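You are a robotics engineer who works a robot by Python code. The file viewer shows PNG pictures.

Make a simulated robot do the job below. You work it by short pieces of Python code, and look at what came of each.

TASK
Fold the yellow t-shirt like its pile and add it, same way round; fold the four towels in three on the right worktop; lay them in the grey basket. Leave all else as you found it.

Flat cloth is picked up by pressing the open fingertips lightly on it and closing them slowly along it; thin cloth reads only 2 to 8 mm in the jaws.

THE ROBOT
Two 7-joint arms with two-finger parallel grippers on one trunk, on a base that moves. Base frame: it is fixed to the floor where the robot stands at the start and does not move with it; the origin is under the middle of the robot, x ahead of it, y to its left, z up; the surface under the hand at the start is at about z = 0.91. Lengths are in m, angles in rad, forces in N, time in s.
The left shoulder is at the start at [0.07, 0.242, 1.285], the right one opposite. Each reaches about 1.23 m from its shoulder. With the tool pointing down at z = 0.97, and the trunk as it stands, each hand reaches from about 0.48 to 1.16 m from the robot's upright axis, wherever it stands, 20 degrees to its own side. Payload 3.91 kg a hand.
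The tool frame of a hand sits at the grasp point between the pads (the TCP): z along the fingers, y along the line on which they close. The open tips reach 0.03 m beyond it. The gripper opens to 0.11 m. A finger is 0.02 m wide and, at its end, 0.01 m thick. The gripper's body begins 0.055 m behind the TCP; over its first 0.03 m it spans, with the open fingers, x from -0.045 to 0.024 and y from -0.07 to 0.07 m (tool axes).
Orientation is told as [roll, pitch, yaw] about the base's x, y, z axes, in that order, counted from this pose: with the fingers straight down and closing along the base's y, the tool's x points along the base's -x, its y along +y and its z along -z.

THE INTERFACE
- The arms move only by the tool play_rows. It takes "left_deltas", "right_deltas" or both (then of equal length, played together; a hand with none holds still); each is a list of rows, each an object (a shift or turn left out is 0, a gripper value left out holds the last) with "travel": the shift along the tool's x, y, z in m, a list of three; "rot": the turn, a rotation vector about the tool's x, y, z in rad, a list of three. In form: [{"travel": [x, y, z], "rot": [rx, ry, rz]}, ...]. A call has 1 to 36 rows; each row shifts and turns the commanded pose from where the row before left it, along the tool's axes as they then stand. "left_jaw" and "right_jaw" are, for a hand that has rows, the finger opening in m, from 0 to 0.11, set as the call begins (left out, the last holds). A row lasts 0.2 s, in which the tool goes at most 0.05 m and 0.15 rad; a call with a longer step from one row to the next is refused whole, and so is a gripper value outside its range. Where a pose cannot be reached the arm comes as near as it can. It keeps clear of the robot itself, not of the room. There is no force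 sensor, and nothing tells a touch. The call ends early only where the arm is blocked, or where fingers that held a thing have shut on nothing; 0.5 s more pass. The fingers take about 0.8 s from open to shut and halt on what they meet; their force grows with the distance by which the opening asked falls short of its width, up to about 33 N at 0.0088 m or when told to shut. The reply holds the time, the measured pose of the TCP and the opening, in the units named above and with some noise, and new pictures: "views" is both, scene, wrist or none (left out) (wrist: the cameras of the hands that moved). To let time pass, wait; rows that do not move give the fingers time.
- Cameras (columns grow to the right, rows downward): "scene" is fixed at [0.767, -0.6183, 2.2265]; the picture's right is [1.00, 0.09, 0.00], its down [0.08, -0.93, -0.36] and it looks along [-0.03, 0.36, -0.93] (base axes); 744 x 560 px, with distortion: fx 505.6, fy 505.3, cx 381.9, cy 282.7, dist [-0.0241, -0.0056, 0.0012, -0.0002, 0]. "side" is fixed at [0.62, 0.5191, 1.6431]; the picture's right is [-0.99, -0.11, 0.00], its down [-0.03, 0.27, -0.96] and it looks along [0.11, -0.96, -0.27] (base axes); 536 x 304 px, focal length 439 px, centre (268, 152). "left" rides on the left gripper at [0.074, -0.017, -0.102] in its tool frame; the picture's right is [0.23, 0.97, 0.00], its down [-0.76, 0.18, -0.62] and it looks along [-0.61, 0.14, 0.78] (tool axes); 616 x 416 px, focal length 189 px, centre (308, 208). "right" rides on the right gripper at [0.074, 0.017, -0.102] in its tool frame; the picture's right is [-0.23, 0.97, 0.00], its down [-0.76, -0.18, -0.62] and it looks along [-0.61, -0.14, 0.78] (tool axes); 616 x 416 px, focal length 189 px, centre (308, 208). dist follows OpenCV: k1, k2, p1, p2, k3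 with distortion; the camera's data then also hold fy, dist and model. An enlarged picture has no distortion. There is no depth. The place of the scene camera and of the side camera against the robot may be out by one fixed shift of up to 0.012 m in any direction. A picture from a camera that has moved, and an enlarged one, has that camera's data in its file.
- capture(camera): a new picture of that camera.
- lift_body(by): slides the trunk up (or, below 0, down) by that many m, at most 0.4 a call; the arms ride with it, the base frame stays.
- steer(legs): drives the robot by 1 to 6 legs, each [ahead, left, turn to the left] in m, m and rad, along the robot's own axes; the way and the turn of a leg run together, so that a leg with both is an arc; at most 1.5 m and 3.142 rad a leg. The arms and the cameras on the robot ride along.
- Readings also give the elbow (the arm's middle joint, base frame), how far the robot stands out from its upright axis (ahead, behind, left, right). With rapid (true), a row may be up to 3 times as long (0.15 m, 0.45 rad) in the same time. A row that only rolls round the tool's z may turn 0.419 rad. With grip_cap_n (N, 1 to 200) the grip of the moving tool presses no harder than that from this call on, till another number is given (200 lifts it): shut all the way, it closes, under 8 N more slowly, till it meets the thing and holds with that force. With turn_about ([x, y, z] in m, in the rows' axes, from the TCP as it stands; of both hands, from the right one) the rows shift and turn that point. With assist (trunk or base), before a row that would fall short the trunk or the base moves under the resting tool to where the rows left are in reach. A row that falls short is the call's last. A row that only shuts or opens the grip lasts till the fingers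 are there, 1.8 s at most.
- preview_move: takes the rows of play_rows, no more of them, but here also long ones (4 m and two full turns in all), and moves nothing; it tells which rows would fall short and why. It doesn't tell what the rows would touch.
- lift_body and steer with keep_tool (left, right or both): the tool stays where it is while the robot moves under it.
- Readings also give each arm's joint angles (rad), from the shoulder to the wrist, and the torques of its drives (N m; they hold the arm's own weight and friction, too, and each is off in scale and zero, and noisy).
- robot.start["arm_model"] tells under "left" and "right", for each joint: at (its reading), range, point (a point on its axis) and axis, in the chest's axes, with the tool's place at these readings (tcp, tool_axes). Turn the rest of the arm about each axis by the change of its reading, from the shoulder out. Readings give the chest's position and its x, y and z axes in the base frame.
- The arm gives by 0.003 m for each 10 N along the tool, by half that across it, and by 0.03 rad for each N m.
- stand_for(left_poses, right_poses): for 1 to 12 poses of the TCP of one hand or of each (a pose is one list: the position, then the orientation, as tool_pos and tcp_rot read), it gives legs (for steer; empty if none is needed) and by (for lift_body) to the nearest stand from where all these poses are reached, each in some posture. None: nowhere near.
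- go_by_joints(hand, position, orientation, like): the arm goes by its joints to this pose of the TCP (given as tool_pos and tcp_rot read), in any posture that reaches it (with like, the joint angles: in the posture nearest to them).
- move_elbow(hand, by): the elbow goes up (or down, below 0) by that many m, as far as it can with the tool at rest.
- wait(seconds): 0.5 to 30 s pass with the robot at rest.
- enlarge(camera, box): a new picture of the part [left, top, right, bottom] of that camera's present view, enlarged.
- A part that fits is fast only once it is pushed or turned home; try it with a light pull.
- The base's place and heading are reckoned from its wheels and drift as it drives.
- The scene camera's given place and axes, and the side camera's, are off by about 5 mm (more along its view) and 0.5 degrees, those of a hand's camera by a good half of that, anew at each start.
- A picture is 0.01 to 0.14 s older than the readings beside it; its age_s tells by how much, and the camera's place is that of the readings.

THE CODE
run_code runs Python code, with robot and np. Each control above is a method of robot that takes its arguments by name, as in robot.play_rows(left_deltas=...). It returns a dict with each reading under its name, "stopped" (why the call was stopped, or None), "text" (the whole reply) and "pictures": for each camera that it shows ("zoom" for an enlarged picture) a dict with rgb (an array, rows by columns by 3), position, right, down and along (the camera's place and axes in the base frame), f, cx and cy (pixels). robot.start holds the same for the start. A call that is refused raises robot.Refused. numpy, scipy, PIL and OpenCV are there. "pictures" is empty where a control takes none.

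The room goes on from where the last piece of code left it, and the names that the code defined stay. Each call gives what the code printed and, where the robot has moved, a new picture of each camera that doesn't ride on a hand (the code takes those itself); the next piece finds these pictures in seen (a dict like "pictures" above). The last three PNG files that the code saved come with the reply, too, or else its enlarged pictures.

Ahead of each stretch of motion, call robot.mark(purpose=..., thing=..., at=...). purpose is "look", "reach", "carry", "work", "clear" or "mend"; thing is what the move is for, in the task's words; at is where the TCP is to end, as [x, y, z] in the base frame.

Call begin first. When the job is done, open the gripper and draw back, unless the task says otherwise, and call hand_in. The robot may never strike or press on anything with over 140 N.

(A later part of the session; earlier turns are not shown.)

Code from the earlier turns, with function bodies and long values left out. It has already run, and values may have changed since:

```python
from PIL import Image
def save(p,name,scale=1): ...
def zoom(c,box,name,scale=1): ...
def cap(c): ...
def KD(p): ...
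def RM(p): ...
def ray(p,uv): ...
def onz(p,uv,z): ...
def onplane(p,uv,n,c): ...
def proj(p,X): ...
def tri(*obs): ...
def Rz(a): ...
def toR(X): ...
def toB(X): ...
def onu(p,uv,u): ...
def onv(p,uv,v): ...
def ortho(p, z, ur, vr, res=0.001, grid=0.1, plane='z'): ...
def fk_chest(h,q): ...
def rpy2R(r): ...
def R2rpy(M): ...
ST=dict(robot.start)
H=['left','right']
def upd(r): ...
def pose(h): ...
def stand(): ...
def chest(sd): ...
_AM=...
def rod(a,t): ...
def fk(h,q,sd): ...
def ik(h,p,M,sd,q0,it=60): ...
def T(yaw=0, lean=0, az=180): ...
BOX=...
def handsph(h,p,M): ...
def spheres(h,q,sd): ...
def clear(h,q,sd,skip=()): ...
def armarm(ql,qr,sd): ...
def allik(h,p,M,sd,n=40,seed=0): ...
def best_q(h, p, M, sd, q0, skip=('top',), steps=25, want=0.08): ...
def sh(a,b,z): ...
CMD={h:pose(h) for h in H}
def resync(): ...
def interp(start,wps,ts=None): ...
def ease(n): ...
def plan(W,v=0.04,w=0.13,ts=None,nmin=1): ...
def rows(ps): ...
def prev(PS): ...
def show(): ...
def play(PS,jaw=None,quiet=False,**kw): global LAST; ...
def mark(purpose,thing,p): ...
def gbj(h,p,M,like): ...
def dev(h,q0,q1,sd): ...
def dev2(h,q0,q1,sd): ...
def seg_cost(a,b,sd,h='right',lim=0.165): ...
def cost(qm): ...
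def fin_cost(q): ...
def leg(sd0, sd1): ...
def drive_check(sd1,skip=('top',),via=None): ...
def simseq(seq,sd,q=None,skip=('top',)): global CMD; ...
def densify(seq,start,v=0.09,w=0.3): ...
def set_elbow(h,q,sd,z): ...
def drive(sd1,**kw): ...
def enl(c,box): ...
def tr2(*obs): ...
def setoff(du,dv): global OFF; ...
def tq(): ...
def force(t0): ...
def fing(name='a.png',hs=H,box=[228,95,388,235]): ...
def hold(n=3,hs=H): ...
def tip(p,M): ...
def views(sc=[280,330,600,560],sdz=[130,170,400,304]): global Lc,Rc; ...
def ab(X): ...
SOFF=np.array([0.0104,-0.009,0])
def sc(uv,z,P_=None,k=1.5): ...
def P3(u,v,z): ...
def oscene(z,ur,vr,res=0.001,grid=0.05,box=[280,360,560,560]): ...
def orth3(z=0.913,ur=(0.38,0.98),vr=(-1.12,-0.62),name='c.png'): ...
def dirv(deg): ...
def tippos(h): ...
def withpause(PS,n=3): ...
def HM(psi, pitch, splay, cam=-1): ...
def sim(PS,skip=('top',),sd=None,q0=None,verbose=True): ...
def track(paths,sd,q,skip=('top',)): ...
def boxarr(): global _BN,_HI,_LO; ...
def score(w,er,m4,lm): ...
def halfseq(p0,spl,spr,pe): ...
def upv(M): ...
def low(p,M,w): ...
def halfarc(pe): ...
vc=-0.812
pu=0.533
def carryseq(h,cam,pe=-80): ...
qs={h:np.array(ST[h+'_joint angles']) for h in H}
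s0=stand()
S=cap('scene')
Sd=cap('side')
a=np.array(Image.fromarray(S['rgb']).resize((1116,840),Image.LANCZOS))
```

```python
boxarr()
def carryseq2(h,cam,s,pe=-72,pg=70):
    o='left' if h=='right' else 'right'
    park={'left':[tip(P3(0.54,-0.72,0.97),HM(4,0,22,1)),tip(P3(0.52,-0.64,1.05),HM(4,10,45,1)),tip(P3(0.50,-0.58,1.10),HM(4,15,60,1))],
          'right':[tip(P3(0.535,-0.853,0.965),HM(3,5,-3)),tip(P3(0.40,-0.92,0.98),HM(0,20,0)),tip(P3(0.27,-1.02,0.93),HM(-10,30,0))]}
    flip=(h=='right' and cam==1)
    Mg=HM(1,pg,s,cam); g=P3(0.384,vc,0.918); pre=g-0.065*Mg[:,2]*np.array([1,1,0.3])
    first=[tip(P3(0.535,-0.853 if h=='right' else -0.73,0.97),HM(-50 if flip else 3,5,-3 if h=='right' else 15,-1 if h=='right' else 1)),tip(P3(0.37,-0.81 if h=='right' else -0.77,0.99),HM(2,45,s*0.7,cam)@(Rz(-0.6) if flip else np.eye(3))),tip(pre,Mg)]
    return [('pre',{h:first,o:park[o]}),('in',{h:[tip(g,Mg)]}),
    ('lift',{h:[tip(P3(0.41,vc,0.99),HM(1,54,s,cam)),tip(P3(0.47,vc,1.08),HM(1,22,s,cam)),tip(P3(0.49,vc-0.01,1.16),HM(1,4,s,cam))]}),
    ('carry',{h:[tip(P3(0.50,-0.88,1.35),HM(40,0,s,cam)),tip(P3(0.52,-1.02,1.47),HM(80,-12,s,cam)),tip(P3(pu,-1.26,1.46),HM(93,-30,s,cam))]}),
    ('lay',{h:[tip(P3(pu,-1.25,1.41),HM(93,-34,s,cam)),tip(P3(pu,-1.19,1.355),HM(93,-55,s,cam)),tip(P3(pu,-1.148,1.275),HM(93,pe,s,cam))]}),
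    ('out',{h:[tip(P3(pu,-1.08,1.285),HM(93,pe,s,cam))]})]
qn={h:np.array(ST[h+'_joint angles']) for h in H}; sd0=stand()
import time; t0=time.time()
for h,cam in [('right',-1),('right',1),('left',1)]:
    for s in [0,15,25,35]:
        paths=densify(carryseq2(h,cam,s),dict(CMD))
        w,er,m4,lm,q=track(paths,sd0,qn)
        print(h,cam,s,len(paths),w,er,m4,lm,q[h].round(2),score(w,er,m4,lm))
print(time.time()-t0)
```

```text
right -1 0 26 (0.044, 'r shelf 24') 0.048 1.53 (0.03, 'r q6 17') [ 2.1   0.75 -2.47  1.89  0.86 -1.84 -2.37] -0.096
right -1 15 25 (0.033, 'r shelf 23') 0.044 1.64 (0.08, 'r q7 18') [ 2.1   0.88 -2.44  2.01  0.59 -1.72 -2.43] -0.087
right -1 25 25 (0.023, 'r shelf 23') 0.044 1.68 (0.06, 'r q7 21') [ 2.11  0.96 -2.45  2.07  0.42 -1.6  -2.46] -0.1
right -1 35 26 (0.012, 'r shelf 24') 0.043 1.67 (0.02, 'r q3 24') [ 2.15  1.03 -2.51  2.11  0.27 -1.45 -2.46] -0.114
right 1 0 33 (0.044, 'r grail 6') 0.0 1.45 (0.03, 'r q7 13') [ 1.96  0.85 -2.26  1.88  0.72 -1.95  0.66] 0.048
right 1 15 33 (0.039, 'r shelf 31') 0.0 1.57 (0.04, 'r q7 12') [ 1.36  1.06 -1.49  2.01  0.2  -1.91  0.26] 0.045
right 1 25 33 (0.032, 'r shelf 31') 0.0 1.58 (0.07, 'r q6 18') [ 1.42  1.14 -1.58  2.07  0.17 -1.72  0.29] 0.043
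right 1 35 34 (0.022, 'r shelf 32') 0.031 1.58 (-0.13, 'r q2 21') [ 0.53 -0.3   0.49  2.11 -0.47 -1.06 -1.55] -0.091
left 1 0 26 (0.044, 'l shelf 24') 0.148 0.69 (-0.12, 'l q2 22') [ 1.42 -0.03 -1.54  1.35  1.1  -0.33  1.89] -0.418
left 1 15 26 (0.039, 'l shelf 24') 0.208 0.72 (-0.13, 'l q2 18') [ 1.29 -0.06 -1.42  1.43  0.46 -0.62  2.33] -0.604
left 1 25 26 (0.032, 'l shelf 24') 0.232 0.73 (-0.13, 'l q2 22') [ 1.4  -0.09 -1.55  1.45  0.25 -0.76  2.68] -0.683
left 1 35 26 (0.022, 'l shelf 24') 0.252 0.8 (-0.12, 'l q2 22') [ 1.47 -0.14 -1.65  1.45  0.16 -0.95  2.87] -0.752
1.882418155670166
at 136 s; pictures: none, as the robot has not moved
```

```python
def trace(paths,sd,q,h):
    q=np.array(q[h])
    for i,d in enumerate(paths):
        if h in d:
            q,e=ik(h,*d[h],sd,q,20); pts=fk(h,q,sd)[2]; print(i,(d[h][0]+0.03*d[h][1][:,2]).round(2),q.round(2),'%.3f'%e,pts[3].round(2))
    return q
for cam,s in [(-1,15),(1,20)]:
    print(cam,s); trace(densify(carryseq2('right',cam,s),dict(CMD)),sd0,qn,'right')
```

```text
-1 15
0 [ 0.54 -0.85  0.96] [ 1.25  0.9  -1.64  1.77  1.32 -1.23 -0.96] 0.000 [ 0.13 -1.13  1.33]
1 [ 0.5  -0.84  0.98] [ 1.23  1.02 -1.66  2.    0.97 -1.1  -0.7 ] 0.000 [ 0.07 -1.16  1.33]
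2 [ 0.42 -0.82  0.99] [ 1.11  1.13 -1.69  2.26  0.46 -1.11 -0.36] 0.000 [ 0.01 -1.18  1.32]
3 [ 0.36 -0.81  0.99] [ 0.95  1.17 -1.72  2.39 -0.05 -1.2  -0.1 ] 0.000 [-0.04 -1.18  1.3 ]
4 [ 0.33 -0.8   0.95] [ 0.76  1.13 -1.76  2.33 -0.57 -1.3   0.16] 0.000 [-0.05 -1.16  1.25]
5 [ 0.32 -0.8   0.92] [ 0.69  1.09 -1.78  2.26 -0.75 -1.35  0.26] 0.000 [-0.05 -1.15  1.22]
6 [ 0.38 -0.81  0.92] [ 0.75  1.06 -1.74  2.18 -0.67 -1.27  0.26] 0.000 [-0.03 -1.15  1.22]
7 [ 0.4  -0.81  0.96] [ 0.84  1.09 -1.71  2.27 -0.4  -1.26  0.09] 0.000 [-0.02 -1.16  1.25]
8 [ 0.43 -0.81  1.02] [ 1.04  1.08 -1.64  2.32  0.16 -1.32 -0.2 ] 0.000 [ 0.02 -1.17  1.29]
9 [ 0.46 -0.81  1.06] [ 1.21  1.01 -1.59  2.25  0.66 -1.43 -0.43] 0.000 [ 0.07 -1.16  1.33]
10 [ 0.48 -0.82  1.13] [ 1.35  0.93 -1.53  2.12  1.08 -1.62 -0.61] 0.000 [ 0.12 -1.15  1.37]
11 [ 0.49 -0.82  1.16] [ 1.4   0.9  -1.51  2.07  1.22 -1.72 -0.68] 0.000 [ 0.14 -1.14  1.38]
12 [ 0.49 -0.83  1.21] [ 1.46  0.93 -1.49  2.08  1.27 -1.74 -0.84] 0.000 [ 0.13 -1.15  1.41]
13 [ 0.5  -0.85  1.28] [ 1.55  0.96 -1.44  2.07  1.35 -1.76 -1.14] 0.000 [ 0.12 -1.15  1.44]
14 [ 0.5  -0.88  1.35] [ 1.63  1.   -1.4   2.03  1.43 -1.77 -1.52] 0.000 [ 0.1  -1.16  1.47]
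15 [ 0.51 -0.93  1.41] [ 1.71  1.03 -1.38  1.96  1.45 -1.82 -1.92] 0.000 [ 0.08 -1.17  1.49]
16 [ 0.52 -0.99  1.46] [ 1.76  1.06 -1.37  1.86  1.44 -1.84 -2.35] 0.000 [ 0.06 -1.17  1.51]
17 [ 0.52 -1.06  1.47] [ 1.78  1.11 -1.39  1.79  1.36 -1.81 -2.67] 0.000 [ 0.04 -1.18  1.51]
18 [ 0.53 -1.15  1.47] [ 1.78  1.15 -1.42  1.71  1.24 -1.75 -2.92] 0.000 [ 0.02 -1.19  1.5 ]
19 [ 0.53 -1.22  1.46] [ 2.42  1.09 -2.32  1.66  1.38 -1.39 -2.92] 0.024 [-0.03 -1.17  1.63]
20 [ 0.53 -1.26  1.46] [ 2.39  1.11 -2.32  1.64  1.29 -1.36 -2.92] 0.044 [-0.03 -1.17  1.62]
21 [ 0.53 -1.24  1.39] [ 2.35  1.11 -2.38  1.73  1.12 -1.32 -2.92] 0.000 [-0.02 -1.17  1.61]
22 [ 0.53 -1.18  1.35] [ 2.3   1.04 -2.47  1.88  0.8  -1.43 -2.67] 0.000 [ 0.02 -1.16  1.62]
23 [ 0.53 -1.15  1.27] [ 2.11  0.95 -2.49  1.94  0.52 -1.61 -2.48] 0.000 [ 0.08 -1.15  1.59]
24 [ 0.53 -1.08  1.28] [ 2.1   0.88 -2.44  2.01  0.59 -1.72 -2.43] 0.000 [ 0.11 -1.13  1.6 ]
1 20
0 [ 0.54 -0.85  0.93] [ 1.23  0.85 -1.65  1.68  1.36 -1.27 -0.87] 0.000 [ 0.15 -1.12  1.31]
1 [ 0.54 -0.85  0.95] [ 1.23  0.87 -1.63  1.72  1.32 -1.26 -0.6 ] 0.000 [ 0.14 -1.13  1.31]
2 [ 0.54 -0.85  0.96] [ 1.23  0.89 -1.61  1.78  1.25 -1.27 -0.27] 0.000 [ 0.13 -1.13  1.32]
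3 [ 0.53 -0.85  0.97] [ 1.22  0.91 -1.59  1.82  1.18 -1.27  0.06] 0.000 [ 0.12 -1.14  1.32]
4 [ 0.52 -0.85  0.97] [ 1.16  0.96 -1.55  1.9   1.1  -1.17  0.35] 0.000 [ 0.09 -1.15  1.31]
5 [ 0.5  -0.84  0.98] [ 1.1   1.03 -1.51  2.    0.96 -1.08  0.68] 0.000 [ 0.05 -1.16  1.3 ]
6 [ 0.47 -0.83  0.98] [ 1.01  1.09 -1.47  2.11  0.76 -1.04  1.06] 0.000 [ 0.01 -1.17  1.29]
7 [ 0.44 -0.82  0.98] [ 0.89  1.13 -1.42  2.22  0.52 -1.05  1.46] 0.000 [-0.02 -1.17  1.28]
8 [ 0.4  -0.82  0.99] [ 0.77  1.15 -1.38  2.31  0.28 -1.12  1.83] 0.000 [-0.05 -1.17  1.27]
9 [ 0.38 -0.81  0.99] [ 0.66  1.14 -1.34  2.37  0.07 -1.25  2.17] 0.000 [-0.06 -1.16  1.24]
10 [ 0.36 -0.8   0.98] [ 0.53  1.14 -1.31  2.39 -0.18 -1.26  2.48] 0.000 [-0.09 -1.16  1.23]
11 [ 0.34 -0.8   0.96] [ 0.39  1.1  -1.29  2.35 -0.47 -1.26  2.82] 0.000 [-0.11 -1.14  1.19]
12 [ 0.33 -0.79  0.94] [ 0.05  1.   -0.99  2.29 -0.69 -1.19  2.94] 0.000 [-0.18 -1.1   1.13]
13 [ 0.33 -0.79  0.92] [-0.2   0.86 -0.73  2.26 -0.81 -1.07  2.94] 0.000 [-0.25 -1.03  1.07]
14 [ 0.38 -0.81  0.92] [-0.1   0.83 -0.72  2.17 -0.73 -1.02  2.91] 0.000 [-0.21 -1.03  1.06]
15 [ 0.4  -0.81  0.96] [-0.    0.85 -0.71  2.26 -0.44 -1.16  2.69] 0.000 [-0.18 -1.05  1.07]
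16 [ 0.43 -0.81  1.02] [ 0.23  0.83 -0.71  2.31  0.01 -1.48  2.41] 0.000 [-0.09 -1.06  1.08]
17 [ 0.46 -0.81  1.06] [ 0.45  0.74 -0.69  2.24  0.32 -1.8   2.23] 0.000 [ 0.01 -1.05  1.08]
18 [ 0.48 -0.82  1.13] [ 0.88  0.8  -0.97  2.13  0.8  -1.98  2.34] 0.000 [ 0.11 -1.1   1.2 ]
19 [ 0.49 -0.82  1.16] [ 1.12  0.84 -1.18  2.07  1.03 -1.97  2.39] 0.000 [ 0.14 -1.11  1.29]
20 [ 0.49 -0.83  1.21] [ 1.18  0.86 -1.16  2.09  1.08 -1.98  2.24] 0.000 [ 0.14 -1.12  1.31]
21 [ 0.5  -0.85  1.28] [ 1.28  0.9  -1.12  2.1   1.16 -1.97  1.96] 0.000 [ 0.13 -1.14  1.35]
22 [ 0.5  -0.88  1.35] [ 1.37  0.95 -1.08  2.07  1.25 -1.94  1.59] 0.000 [ 0.11 -1.15  1.39]
23 [ 0.51 -0.93  1.41] [ 1.45  1.   -1.06  2.01  1.28 -1.94  1.2 ] 0.000 [ 0.1  -1.16  1.42]
24 [ 0.52 -0.99  1.46] [ 1.52  1.04 -1.05  1.91  1.29 -1.91  0.77] 0.000 [ 0.07 -1.17  1.45]
25 [ 0.52 -1.06  1.47] [ 1.53  1.1  -1.07  1.83  1.24 -1.85  0.44] 0.000 [ 0.05 -1.18  1.45]
26 [ 0.53 -1.15  1.47] [ 1.53  1.15 -1.09  1.75  1.14 -1.77  0.18] 0.000 [ 0.02 -1.19  1.45]
27 [ 0.53 -1.22  1.46] [ 1.52  1.19 -1.11  1.66  1.07 -1.67 -0.01] 0.000 [-0.   -1.19  1.45]
28 [ 0.53 -1.26  1.46] [ 1.52  1.2  -1.12  1.61  1.04 -1.61 -0.11] 0.000 [-0.01 -1.2   1.45]
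29 [ 0.53 -1.24  1.39] [ 1.43  1.24 -1.2   1.76  0.83 -1.54  0.  ] 0.000 [-0.03 -1.2   1.43]
30 [ 0.53 -1.18  1.35] [ 1.38  1.22 -1.3   1.91  0.5  -1.61  0.12] 0.000 [-0.02 -1.2   1.41]
31 [ 0.53 -1.15  1.28] [ 1.29  1.16 -1.43  1.97  0.16 -1.68  0.22] 0.000 [ 0.01 -1.19  1.38]
32 [ 0.53 -1.08  1.28] [ 1.3   1.1  -1.43  2.04  0.16 -1.82  0.23] 0.000 [ 0.04 -1.18  1.37]
at 136 s; pictures: none, as the robot has not moved
```

```python
print(robot.start['text'][:1500]); print({k:v for k,v in ST.items() if 'joint' not in k})
def seq3(s,l0=-30,l1=-34,pe=-72):
    sq=carryseq2('right',-1,s,pe); h='right';cam=-1
    sq[3]=('carry',{h:[tip(P3(0.50,-0.88,1.35),HM(35,-5,s,cam)),tip(P3(0.52,-1.02,1.47),HM(72,l0*0.6,s,cam)),tip(P3(pu,-1.26,1.46),HM(93,l0,s,cam))]})
    sq[4]=('lay',{h:[tip(P3(pu,-1.25,1.41),HM(93,l1,s,cam)),tip(P3(pu,-1.19,1.355),HM(93,min(l1-8,-55),s,cam)),tip(P3(pu,-1.148,1.275),HM(93,pe,s,cam))]})
    return sq
for dz in [0,0.1,0.2]:
  for s in [0,12,25]:
    for l0 in [-30,-42,-52]:
        sd=sd0+np.array([0,0,0,dz]); q0={h:ik(h,*CMD[h],sd,qn[h])[0] for h in H}
        paths=densify(seq3(s,l0,l0-3),dict(CMD)); w,er,m4,lm,q=track(paths,sd,q0)
        print(dz,s,l0,w,er,m4,lm,q['right'].round(2),score(w,er,m4,lm))
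```

```text
04, 196],
        [209, 207, 199]],

       [[179, 175, 161],
        [178, 175, 159],
        [179, 176, 159],
        ...,
        [203, 204, 194],
        [201, 202, 193],
        [203, 204, 194]],

       ...,

       [[ 98,  97,  83],
        [ 99,  97,  84],
        [ 99,  98,  84],
        ...,
        [200, 198, 187],
        [198, 196, 185],
        [197, 196, 186]],

       [[100,  99,  86],
        [100,  99,  86],
        [100,  99,  85],
        ...,
        [196, 195, 183],
        [199, 198, 186],
        [198, 197, 185]],

       [[105, 103,  90],
        [101, 100,  86],
        [ 99,  98,  84],
        ...,
        [195, 195, 182],
        [198, 198, 187],
        [197, 196, 185]]], shape=(416, 616, 3), dtype=uint8)}, 'left': {'position': array([ 0.7219, -0.0571,  1.7196]), 'right': array([-0.2274,  0.9738,  0.0027]), 'down': array([0.7616, 0.1762, 0.6236]), 'along': array([ 0.6068,  0.1439, -0.7818]), 'f': 189.4, 'cx': 308.0, 'cy': 208.0, 'age_s': 0.037, 'rgb': array([[[179, 178, 170],
        [180, 179, 170],
        [177, 176, 168],
        ...,
        [ 76,  74,  71],
        [ 73,  71,  66],
        [ 73,  72,  66]],

       [[183, 183, 175],
        [181, 182, 174],
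        [181, 180, 173],
        ...,
        [ 76,  73,  70],
        [ 73,  72,  68],
        [ 73,  71,  68]],

       [[185, 185, 178],
        [185, 185, 178],
        [188, 187, 180],
        ...,
        [ 75,  73,  70],
        [ 74,  72,  69],
        [ 73,  71,  66]],

       ...,

       [[149, 149, 138],
        [148, 149, 139],
        [149, 150, 141],
        ...,
        [ 58,  57,  51],
        [ 56,  56,  49],
        [ 54,  56,  48]],

       [[151, 151, 142],
        [149, 150, 141],
        [150, 149, 142],
        ...,
        [ 59,  58,  52],
        [ 55,  54,  48],
        [ 54,  54,  49]],

       [[150, 152, 142],
        [153, 154, 145],
        [155, 153, 145],
        ...,
        [ 57,  57,  51],
        [ 55,  56,  49],
        [ 56,  59,  52]]], shape=(416, 616, 3), dtype=uint8)}, 'side': {'position': array([0.62  , 0.5191, 1.6431]), 'right': array([-0.9935, -0.1141,  0.    ]), 'down': array([-0.0306,  0.2665, -0.9633]), 'along': array([ 0.1099, -0.957 , -0.2683]), 'f': 438.6, 'cx': 268.0, 'cy': 152.0, 'age_s': 0.08, 'rgb': array([[[174, 168, 158],
        [175, 170, 160],
        [177, 173, 162],
        ...,
        [134, 131, 116],
        [134, 132, 117],
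        [132, 130, 116]],

       [[174, 169, 159],
        [174, 170, 160],
        [176, 172, 162],
        ...,
        [135, 132, 117],
        [136, 133, 119],
        [133, 130, 115]],

       [[176, 170, 161],
        [176, 171, 162],
        [175, 171, 161],
        ...,
        [136, 133, 119],
        [138, 135, 120],
        [135, 132, 117]],

       ...,

       [[120, 115, 105],
        [118, 114, 104],
        [119, 114, 105],
        ...,
        [135, 128, 105],
        [135, 126, 104],
        [135, 127, 105]],

       [[120, 117, 107],
        [120, 115, 106],
        [120, 115, 105],
        ...,
        [136, 127, 105],
        [133, 125, 103],
        [132, 123, 102]],

       [[117, 111, 103],
        [119, 114, 105],
        [121, 116, 106],
        ...,
        [135, 125, 104],
        [133, 123, 102],
        [130, 122, 101]]], shape=(304, 536, 3), dtype=uint8)}}, 'arm_model': {'left': {'at': [2.50804, 0.11868, -2.16491, 1.07896, -0.58922, 1.7202, -2.39773], 'range': [[-1.15192, 2.96706], [-0.40143, 2.56563], [-2.56563, 2.56563], [0.03491, 2.51327], [-2.86234, 2.86234], [-2.00713, 2.00713], [-3.00197, 3.00197]], 'point': [[0.0583, 0.157, 0.0011], [0.0583, 0.2436, 0.0011], [0.1525, 0.263, 0.1317], [0.3913, 0.2775, 0.4275], [0.5172, 0.189, 0.4841], [0.7633, -0.0382, 0.5394], [0.7643, -0.0383, 0.4844]], 'axis': [[0.0, -1.0, 0.0009], [-0.8112, 0.0005, 0.5847], [-0.5806, -0.1192, -0.8054], [0.6334, 0.5554, -0.5388], [-0.7251, 0.6692, -0.1627], [0.6768, 0.7361, 0.0114], [-0.018, 0.001, 0.9998]], 'slides': [False, False, False, False, False, False, False], 'tcp': [0.7667, -0.0384, 0.3494], 'tool_axes': [[-0.9998, -0.0004, -0.018], [-0.0004, 1.0, -0.001], [0.018, -0.001, -0.9998]]}, 'right': {'at': [2.17957, -0.30735, 1.2898, 1.7078, 0.90443, 1.89141, 1.54409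], 'range': [[-1.15192, 2.96706], [-0.40143, 2.56563], [-2.56563, 2.56563], [0.03491, 2.51327], [-2.86234, 2.86234], [-2.00713, 2.00713], [-3.00197, 3.00197]], 'point': [[0.0583, -0.1548, 0.0014], [0.0583, -0.2414, 0.0015], [0.1844, -0.1922, 0.091], [0.4813, -0.1115, 0.3146], [0.5054, -0.2564, 0.3874], [0.4951, -0.5783, 0.4947], [0.4961, -0.5784, 0.4398]], 'axis': [[0.0, -1.0, 0.0009], [0.5793, -0.0007, -0.8151], [0.7769, 0.303, 0.5518], [0.6249, -0.265, -0.7343], [-0.0305, -0.9482, 0.3162], [0.9995, -0.0261, 0.0183], [0.0183, -0.0017, -0.9998]], 'slides': [False, False, False, False, False, False, False], 'tcp': [0.4985, -0.5786, 0.3048], 'tool_axes': [[-0.9998, -0.0006, -0.0183], [-0.0006, 1.0, -0.0017], [0.0183, -0.0017, -0.9998]]}}, 'right hand out of reach, approached as far as the arm can': 'row 1'}
0 0 -30 (0.044, 'r shelf 25') 0.063 1.55 (0.03, 'r q6 17') [ 2.1   0.75 -2.47  1.89  0.85 -1.84 -2.37] -0.141
0 0 -42 (0.044, 'r shelf 24') 0.023 1.57 (0.04, 'r q6 17') [ 2.07  0.77 -2.43  1.89  0.83 -1.86 -2.39] -0.019
0 0 -52 (0.044, 'r shelf 24') 0.0 1.6 (0.03, 'r q7 21') [ 2.04  0.8  -2.38  1.89  0.8  -1.89 -2.41] 0.048
0 12 -30 (0.035, 'r shelf 24') 0.054 1.63 (0.04, 'r q3 24') [ 2.12  0.84 -2.47  1.98  0.65 -1.74 -2.4 ] -0.121
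0 12 -42 (0.035, 'r shelf 23') 0.024 1.66 (0.03, 'r q6 15') [ 2.09  0.87 -2.42  1.98  0.63 -1.76 -2.43] -0.033
0 12 -52 (0.036, 'r shelf 23') 0.0 1.67 (0.02, 'r q3 22') [ 2.13  0.83 -2.49  1.98  0.67 -1.73 -2.39] 0.039
0 25 -30 (0.023, 'r shelf 23') 0.053 1.68 (0.03, 'r q3 23') [ 2.14  0.95 -2.49  2.07  0.43 -1.59 -2.44] -0.132
0 25 -42 (0.023, 'r shelf 23') 0.012 1.68 (0.02, 'r q7 19') [ 2.13  0.96 -2.47  2.07  0.43 -1.6  -2.45] -0.01
0 25 -52 (0.023, 'r shelf 23') 0.0 1.68 (0.04, 'r q7 20') [ 2.13  0.95 -2.48  2.07  0.43 -1.59 -2.44] 0.029
0.1 0 -30 (0.044, 'r shelf 25') 0.011 1.53 (0.02, 'r q3 22') [ 1.95  0.71 -2.5   1.83  0.82 -1.8  -2.25] 0.014
0.1 0 -42 (0.044, 'r shelf 24') 0.0 1.53 (0.06, 'r q7 21') [ 1.89  0.76 -2.4   1.83  0.75 -1.85 -2.3 ] 0.053
0.1 0 -52 (0.044, 'r shelf 24') 0.0 1.53 (0.07, 'r q6 25') [ 1.76  0.85 -2.2   1.83  0.63 -1.94 -2.41] 0.054
0.1 12 -30 (0.035, 'r shelf 24') 0.009 1.55 (0.03, 'r q7 20') [ 1.96  0.8  -2.49  1.93  0.59 -1.72 -2.28] 0.013
0.1 12 -42 (0.035, 'r shelf 23') 0.0 1.55 (0.03, 'r q7 19') [ 1.84  0.89 -2.31  1.93  0.5  -1.78 -2.39] 0.04
0.1 12 -52 (0.036, 'r shelf 23') 0.0 1.55 (0.04, 'r q6 16') [ 1.72  0.94 -2.15  1.93  0.42 -1.83 -2.48] 0.042
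0.1 25 -30 (0.023, 'r shelf 23') 0.009 1.56 (0.02, 'r q7 19') [ 1.97  0.9  -2.5   2.01  0.35 -1.59 -2.31] -0.001
0.1 25 -42 (0.023, 'r shelf 23') 0.0 1.56 (0.02, 'r q7 20') [ 1.83  0.99 -2.31  2.01  0.27 -1.63 -2.43] 0.026
0.1 25 -52 (0.023, 'r shelf 23') 0.0 1.56 (0.02, 'r q7 20') [ 1.67  1.05 -2.09  2.01  0.2  -1.66 -2.54] 0.026
0.2 0 -30 (0.044, 'r shelf 25') 0.0 1.36 (0.04, 'r q7 21') [ 1.77  0.69 -2.45  1.74  0.75 -1.78 -2.18] 0.05
0.2 0 -42 (0.044, 'r shelf 24') 0.0 1.36 (0.05, 'r q7 21') [ 1.46  0.86 -1.98  1.74  0.44 -1.95 -2.44] 0.051
0.2 0 -52 (0.044, 'r shelf 24') 0.0 1.36 (0.06, 'r q6 25') [ 1.48  0.85 -2.01  1.74  0.46 -1.94 -2.42] 0.053
0.2 12 -30 (0.035, 'r shelf 24') 0.0 1.39 (0.03, 'r q7 20') [ 1.7   0.82 -2.35  1.84  0.46 -1.74 -2.26] 0.04
0.2 12 -42 (0.035, 'r shelf 23') 0.0 1.39 (0.03, 'r q7 20') [ 1.37  0.95 -1.87  1.84  0.21 -1.83 -2.52] 0.04
0.2 12 -52 (0.035, 'r shelf 23') 0.0 1.39 (0.1, 'r q7 20') [ 1.39  0.95 -1.91  1.84  0.23 -1.83 -2.5 ] 0.05
0.2 25 -30 (0.023, 'r shelf 23') 0.0 1.4 (0.04, 'r q7 20') [ 1.65  0.94 -2.28  1.92  0.19 -1.62 -2.33] 0.029
0.2 25 -42 (0.023, 'r shelf 23') 0.0 1.4 (0.03, 'r q7 20') [ 1.28  1.04 -1.8   1.92  0.02 -1.64 -2.57] 0.028
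0.2 25 -52 (0.023, 'r shelf 23') 0.0 1.4 (0.09, 'r q7 20') [ 1.32  1.04 -1.84  1.92  0.03 -1.64 -2.55] 0.036
at 136 s; pictures: none, as the robot has not moved
```

```python
s_=8
Mg=HM(2,70,s_,-1); g=P3(0.384,vc,0.918); pre=g-0.065*Mg[:,2]*np.array([1,1,0.3])
W={'right':[tip(tippos('right')+P3(0,0,0.03),HM(4,0,-3)),tip(P3(0.48,-0.84,0.985),HM(3,18,0)),tip(P3(0.37,-0.812,0.985),HM(2,48,s_*0.7)),tip(P3(0.325,-0.805,0.95),HM(2,64,s_)),tip(pre,Mg)],
   'left':[tip(tippos('left')+P3(0,0,0.03),HM(4,-2,19,1)),tip(P3(0.535,-0.70,1.0),HM(4,4,30,1)),tip(P3(0.52,-0.64,1.05),HM(4,10,45,1)),tip(P3(0.505,-0.60,1.085),HM(4,14,56,1)),tip(P3(0.50,-0.58,1.10),HM(4,15,60,1))]}
PS=plan(W,v=0.04,w=0.13); sim(PS); prev(PS)
print([ (p+0.03*M[:,2]).round(3) for p,M in PS['right']])
```

```text
sim right n 12 err 0.000 [ 0.63  1.17 -1.7   2.25 -0.82 -1.13  0.3 ] elb [-0.09 -1.17  1.24] (0.14, 'q4', 9) [('grail', (0.05, 5)), ('green', (0.057, 4)), ('shelf', (0.058, 0))]
 sim left n 12 err 0.000 [ 0.14  0.13 -0.27  2.18  0.84 -1.37 -0.85] elb [ 0.12 -0.16  0.92] (0.24, 'q6', 1) [('top*', (0.064, 0)), ('orange', (0.195, 3)), ('white', (0.217, 7))]
 arms 0.051
 preview: every row is in reach
[array([ 0.539, -0.854,  0.917]), array([ 0.539, -0.854,  0.938]), array([ 0.534, -0.853,  0.96 ]), array([ 0.508, -0.847,  0.978]), array([ 0.478, -0.84 ,  0.985]), array([ 0.452, -0.833,  0.986]), array([ 0.425, -0.825,  0.986]), array([ 0.398, -0.818,  0.986]), array([ 0.373, -0.813,  0.985]), array([ 0.348, -0.808,  0.977]), array([ 0.328, -0.805,  0.957]), array([ 0.324, -0.805,  0.938]), array([ 0.323, -0.805,  0.925])]
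at 136 s; pictures: scene, side
```

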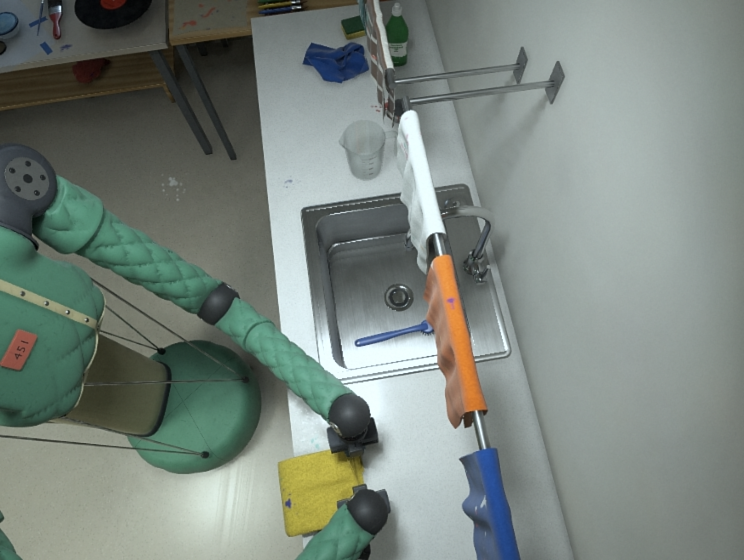

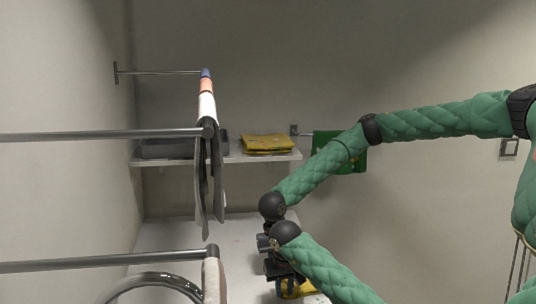

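```python
def sub(PS,a,b=None): return {h:PS[h][a:(None if b is None else b+1)] for h in PS}
mark('reach','yellow t-shirt',PS['right'][-1][0])
play(sub(PS,0,2),quiet=True) and play(sub(PS,2),jaw={'right':0.05})
views(); fing('c.png',hs=['right'],box=[208,60,408,240])
```

```text
left [ 0.4946 -0.5523  1.115 ] d [0.3 2.  0.5] rot err 0.003 w 0.0221 q [ 0.14  0.13 -0.25  2.17  0.86 -1.39 -0.86] elb [ 0.11 -0.16  0.92]
  right [ 0.2959 -0.8001  0.9341] d [ 0.7  1.7 -0.7] rot err 0.002 w 0.0504 q [ 0.62  1.15 -1.68  2.26 -0.8  -1.13  0.27] elb [-0.1  -1.16  1.24]
  stand [-0.1317 -0.4116 -0.2403  1.4442] t 140.6 stopped None
at 141 s; pictures: scene, side, a.png, b.png, c.png
```

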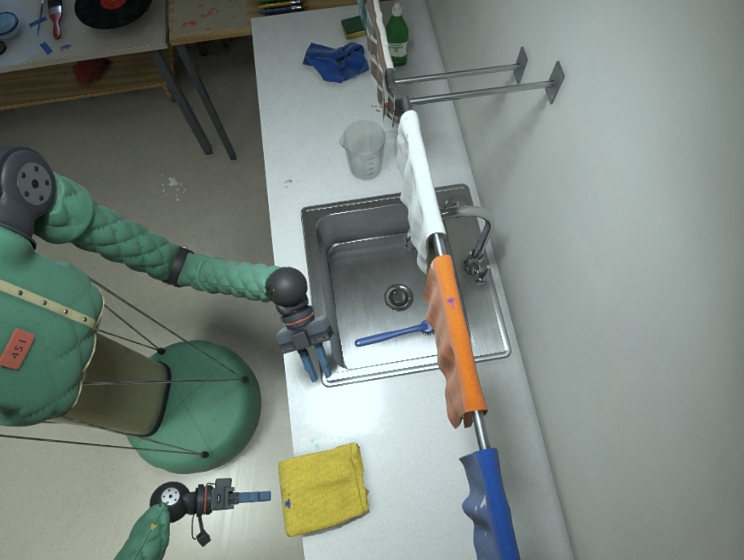

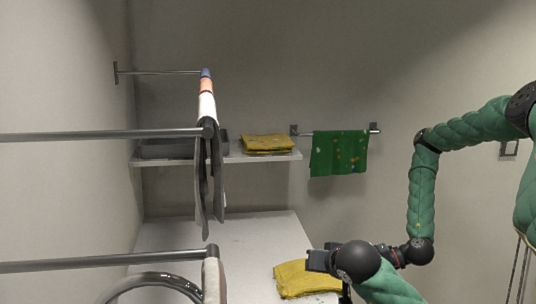

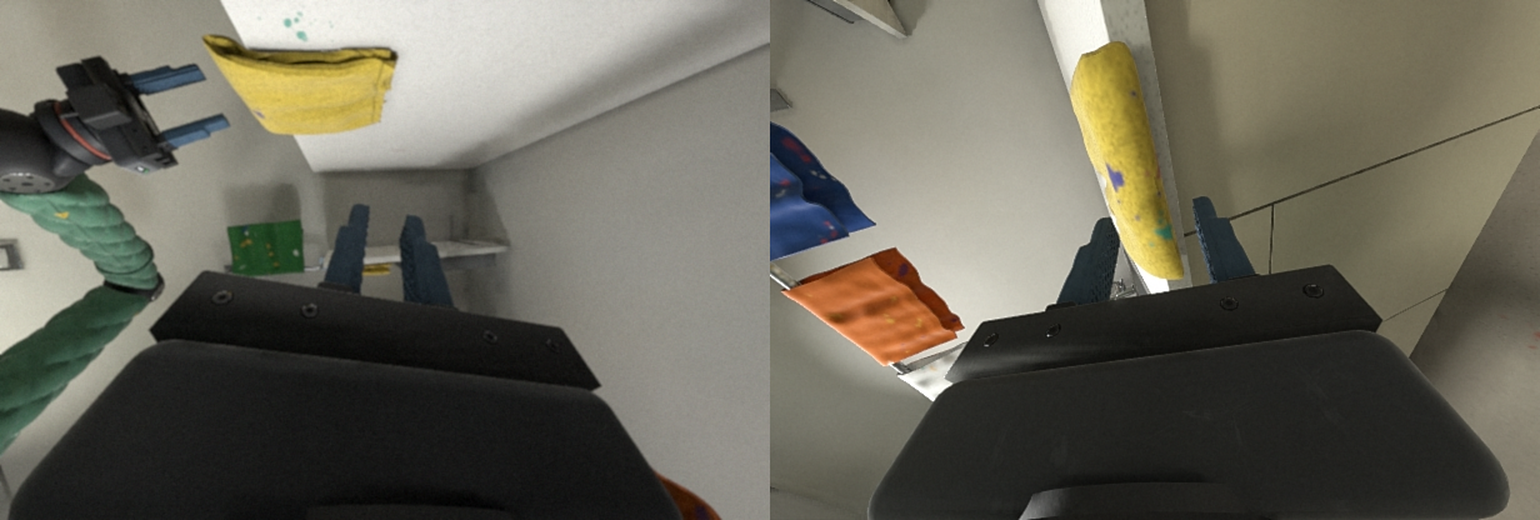

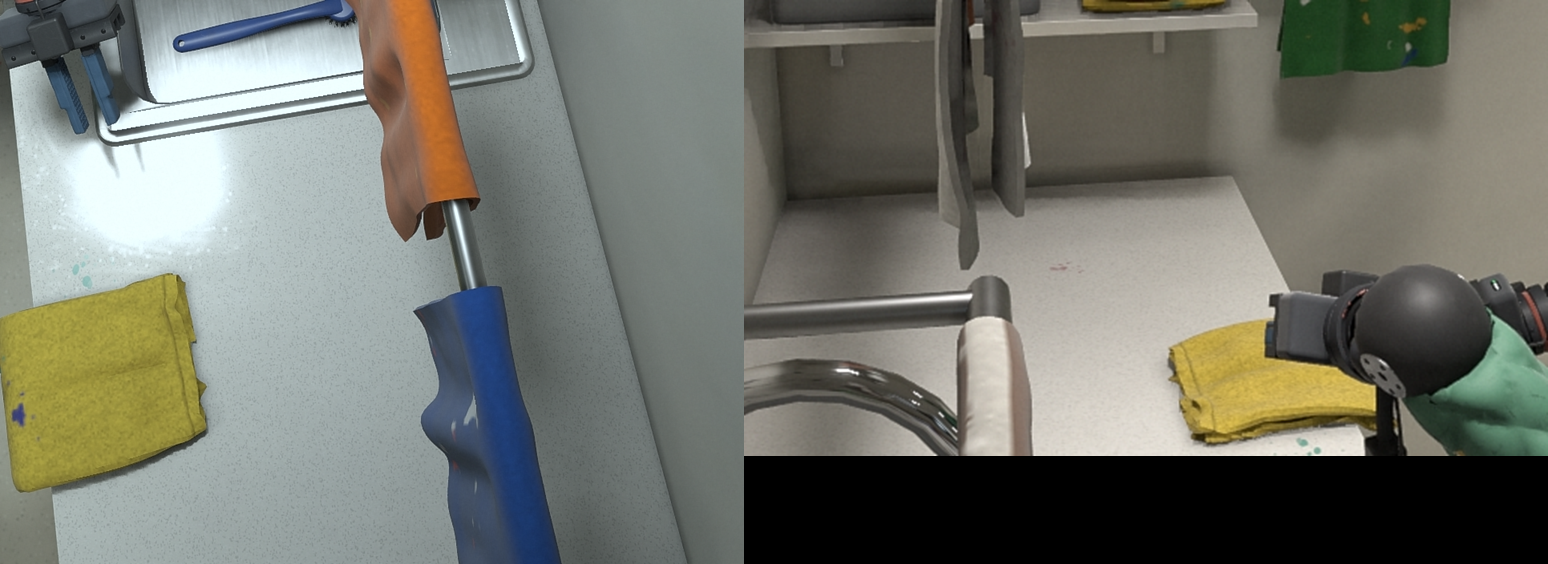

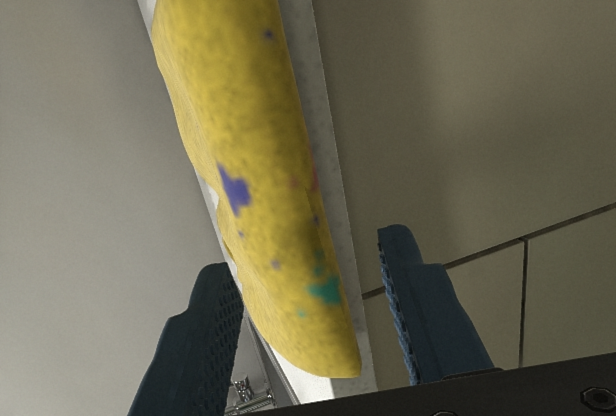

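```python
Zs=enl('scene',[260,420,400,560]); save(Zs,'a.png',1.3)
Zl=enl('left',[130,0,340,140]); save(Zl,'b.png',1.6)
Zr=enl('right',[200,10,400,240]); save(Zr,'c.png',1.8)
print(Zs['rgb'].shape,Zl['rgb'].shape,Zr['rgb'].shape)
```

```text
(564, 744, 3) (416, 616, 3) (416, 616, 3)
at 141 s; pictures: a.png, b.png, c.png
```

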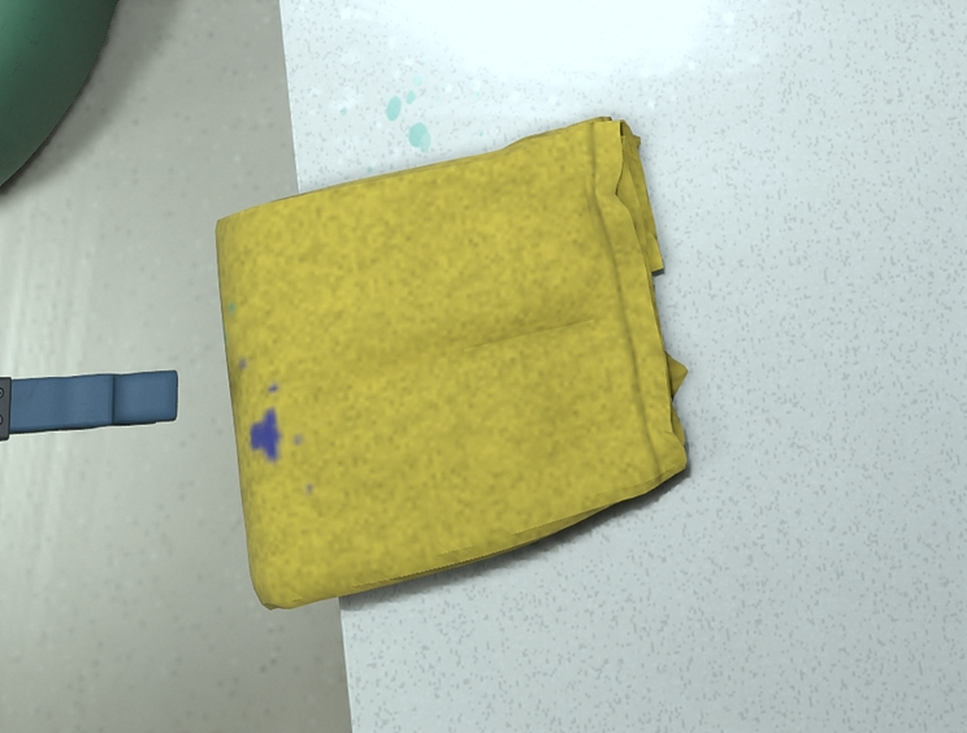

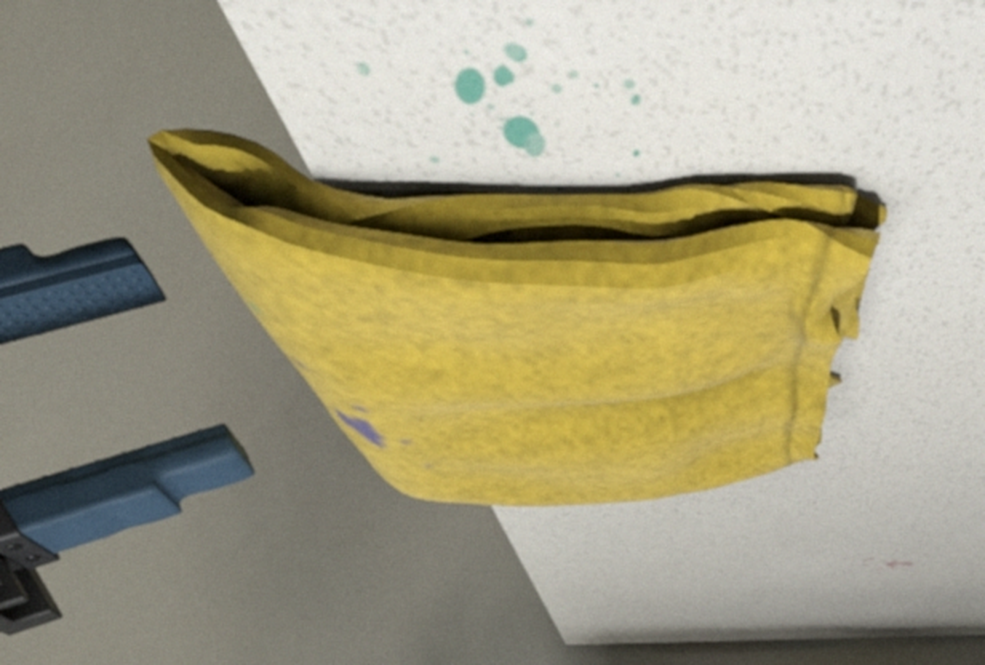

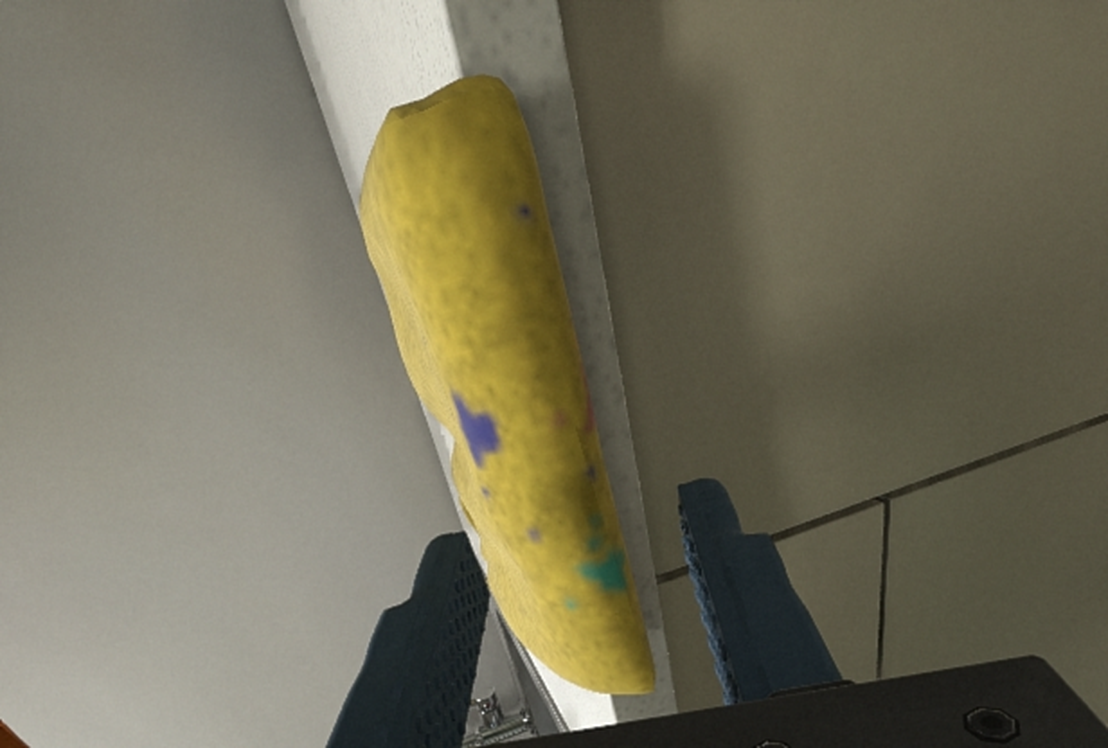

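```python
def sc_(p):
    p=dict(p); p['position']=p['position']+toB(SOFF); return p
Zs_=sc_(Zs); A=np.array
print('left corner',tr2((Zl,A([150,140])/1.6),(Zr,A([654,690])/1.8)),tr2((Zs_,A([217,222])/1.3),(Zr,A([654,690])/1.8)))
print('right corner',tr2((Zs_,A([262,603])/1.3),(Zr,A([500,82])/1.8)))
print('stain',tr2((Zs_,A([266,435])/1.3),(Zr,A([478,430])/1.8)),tr2((Zl,A([364,429])/1.6),(Zr,A([478,430])/1.8)))
print('dot',tr2((Zs_,A([241,363])/1.3),(Zr,A([534,535])/1.8)))
for uv in [(560,270),(590,400),(615,510)]: print('low edge',onu(Zr,A(uv)/1.8,0.36),onu(Zr,A(uv)/1.8,0.375))
for uv in [(450,10),(460,70),(615,720)]: print('top edge',toR(onz(Zr,A(uv)/1.8,0.9108)))
for uv in [(280,10),(297,185),(341,610),(351,720)]: print('top edge scene',toR(onz(Zs_,A(uv)/1.3,0.9108)))
for uv in [(610,118),(640,140),(663,270),(686,466)]: print('collar',toR(onz(Zs_,A(uv)/1.3,0.918)))
```

```text
left corner (array([ 0.3526, -0.7305,  0.9019]), [0.0028, 0.0028]) (array([ 0.3533, -0.7301,  0.9037]), [0.0024, 0.0024])
right corner (array([ 0.3577, -0.8963,  0.9099]), [0.0024, 0.0024])
stain (array([ 0.3716, -0.8268,  0.9345]), [0.0026, 0.0026]) (array([ 0.37  , -0.829 ,  0.9331]), [0.0018, 0.0018])
dot (array([ 0.3627, -0.7948,  0.9285]), [0.0027, 0.0027])
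low edge [ 0.36   -0.8624  0.9046] [ 0.375  -0.8622  0.9001]
low edge [ 0.36   -0.8307  0.9036] [ 0.375  -0.8277  0.899 ]
low edge [ 0.36   -0.798   0.9028] [ 0.375  -0.7922  0.8981]
top edge [ 0.3843 -0.9183  0.9108]
top edge [ 0.389  -0.9088  0.9108]
top edge [ 0.3944 -0.6929  0.9108]
top edge scene [ 0.3924 -0.6363  0.9108]
top edge scene [ 0.3923 -0.7182  0.9108]
top edge scene [ 0.3932 -0.9026  0.9108]
top edge scene [ 0.3929 -0.9472  0.9108]
collar [ 0.5442 -0.713   0.918 ]
collar [ 0.5568 -0.7252  0.918 ]
collar [ 0.5588 -0.7844  0.918 ]
collar [ 0.5565 -0.8691  0.918 ]
at 141 s; pictures: none, as the robot has not moved
```

```python
vc=-0.813
Mg=HM(1.5,75,s_,-1); g=P3(0.386,vc,0.916)
PS=plan({'right':[tip(P3(0.345,-0.808,0.919),HM(1.5,73,s_,-1)),tip(g,Mg)]},v=0.018,w=0.1); sim(PS)
mark('reach','yellow t-shirt',PS['right'][-1][0])
play(PS,jaw=0.06,quiet=True)
fing('c.png',hs=['right'],box=[208,60,408,240])
play(hold(1,['right']),jaw=0.0,grip_cap_n=25)
views()
```

```text
sim right n 5 err 0.000 [ 0.65  1.1  -1.64  2.14 -0.85 -1.1   0.35] elb [-0.06 -1.15  1.22] (0.26, 'q4', 0) [('top*', (0.081, 5)), ('grail', (0.095, 5)), ('wallR', (0.111, 0))]
 arms 0.306
  left [ 0.4952 -0.552   1.114 ] d [ 0.9  2.4 -0.5] rot err 0.004 w 0.0221 q [ 0.14  0.13 -0.25  2.17  0.86 -1.39 -0.87] elb [ 0.11 -0.16  0.92]
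  right [ 0.3586 -0.8084  0.9234] d [ 1.4  1.2 -0.3] rot err 0.009 w 0.0067 q [ 0.65  1.08 -1.64  2.14 -0.85 -1.1   0.34] elb [-0.07 -1.15  1.22]
  stand [-0.1316 -0.4116 -0.2403  1.4441] t 144.4 stopped None
at 145 s; pictures: scene, side, c.png, a.png, b.png
```

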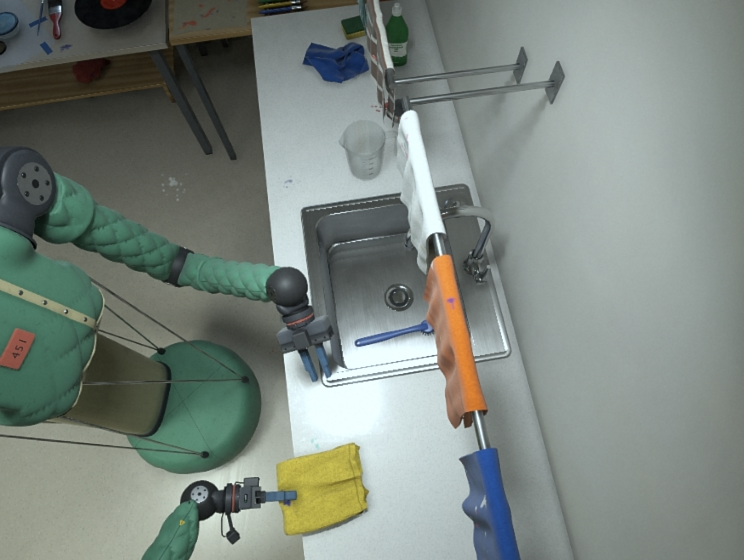

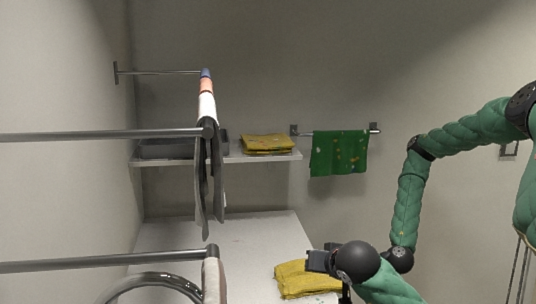

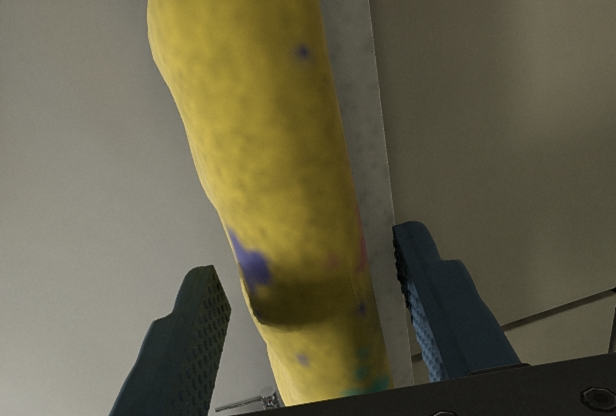

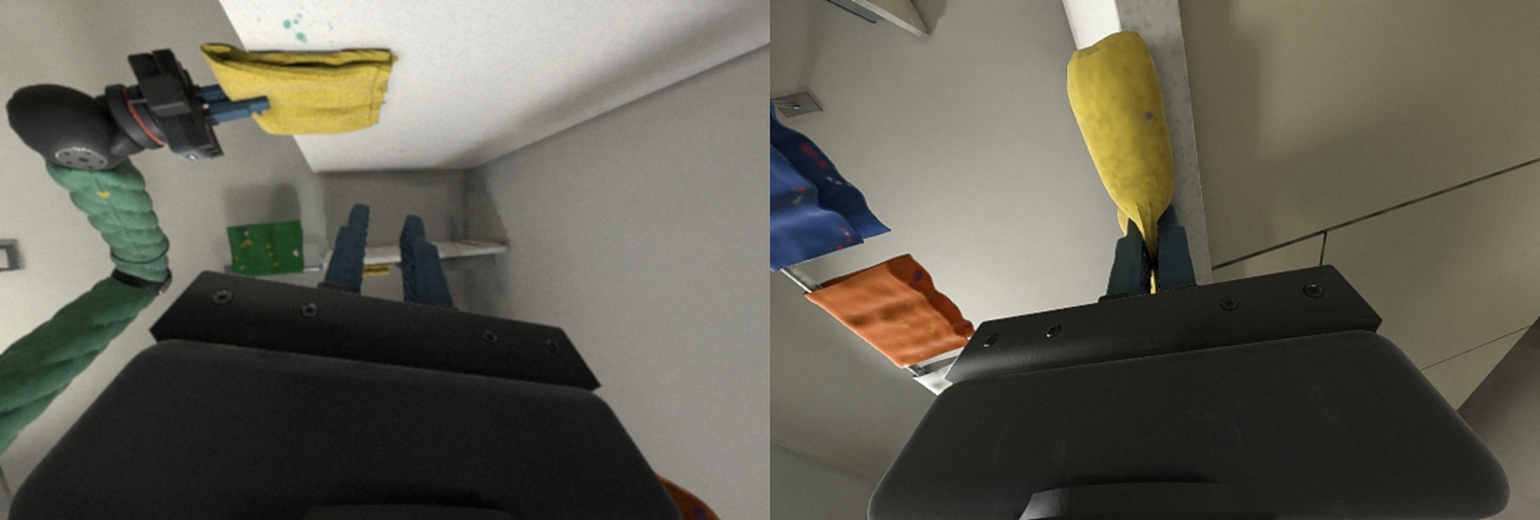

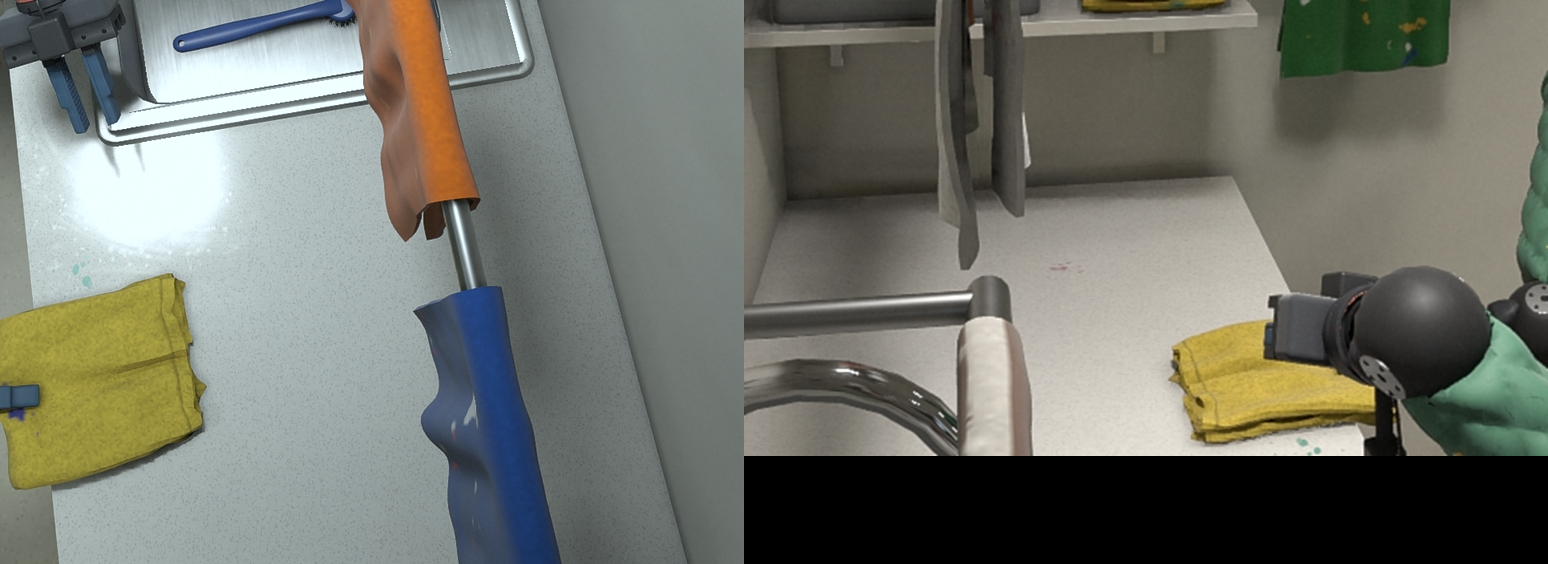

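```python
PS=plan({'right':[tip(P3(0.402,vc,0.99),HM(1.5,56,s_)),tip(P3(0.452,vc,1.07),HM(1.5,26,s_)),tip(P3(0.485,vc-0.005,1.16),HM(3,3,s_))]},v=0.03,w=0.11); sim(PS); prev(PS)
mark('carry','yellow t-shirt',P3(pu,-1.12,1.285))
play(PS)
views(sc=[240,330,560,560],sdz=[200,120,470,304])
```

```text
sim right n 13 err 0.000 [ 1.4   0.94 -1.5   2.06  1.32 -1.63 -0.74] elb [ 0.12 -1.15  1.39] (0.18, 'q4', 5) [('grail', (0.048, 7)), ('green', (0.06, 8)), ('top*', (0.081, 0))]
 arms 0.220
 preview: every row is in reach
  left [ 0.4951 -0.5519  1.1139] d [ 0.8  2.5 -0.6] rot err 0.004 w 0.0221 q [ 0.13  0.13 -0.25  2.18  0.86 -1.38 -0.87] elb [ 0.11 -0.16  0.92]
  right [ 0.4838 -0.812   1.1901] d [0.5 1.9 0.4] rot err 0.007 w 0.0065 q [ 1.41  0.93 -1.51  2.06  1.31 -1.62 -0.73] elb [ 0.12 -1.15  1.39]
  stand [-0.1317 -0.4116 -0.2403  1.446 ] t 151.2 stopped None
at 152 s; pictures: scene, side, a.png, b.png
```

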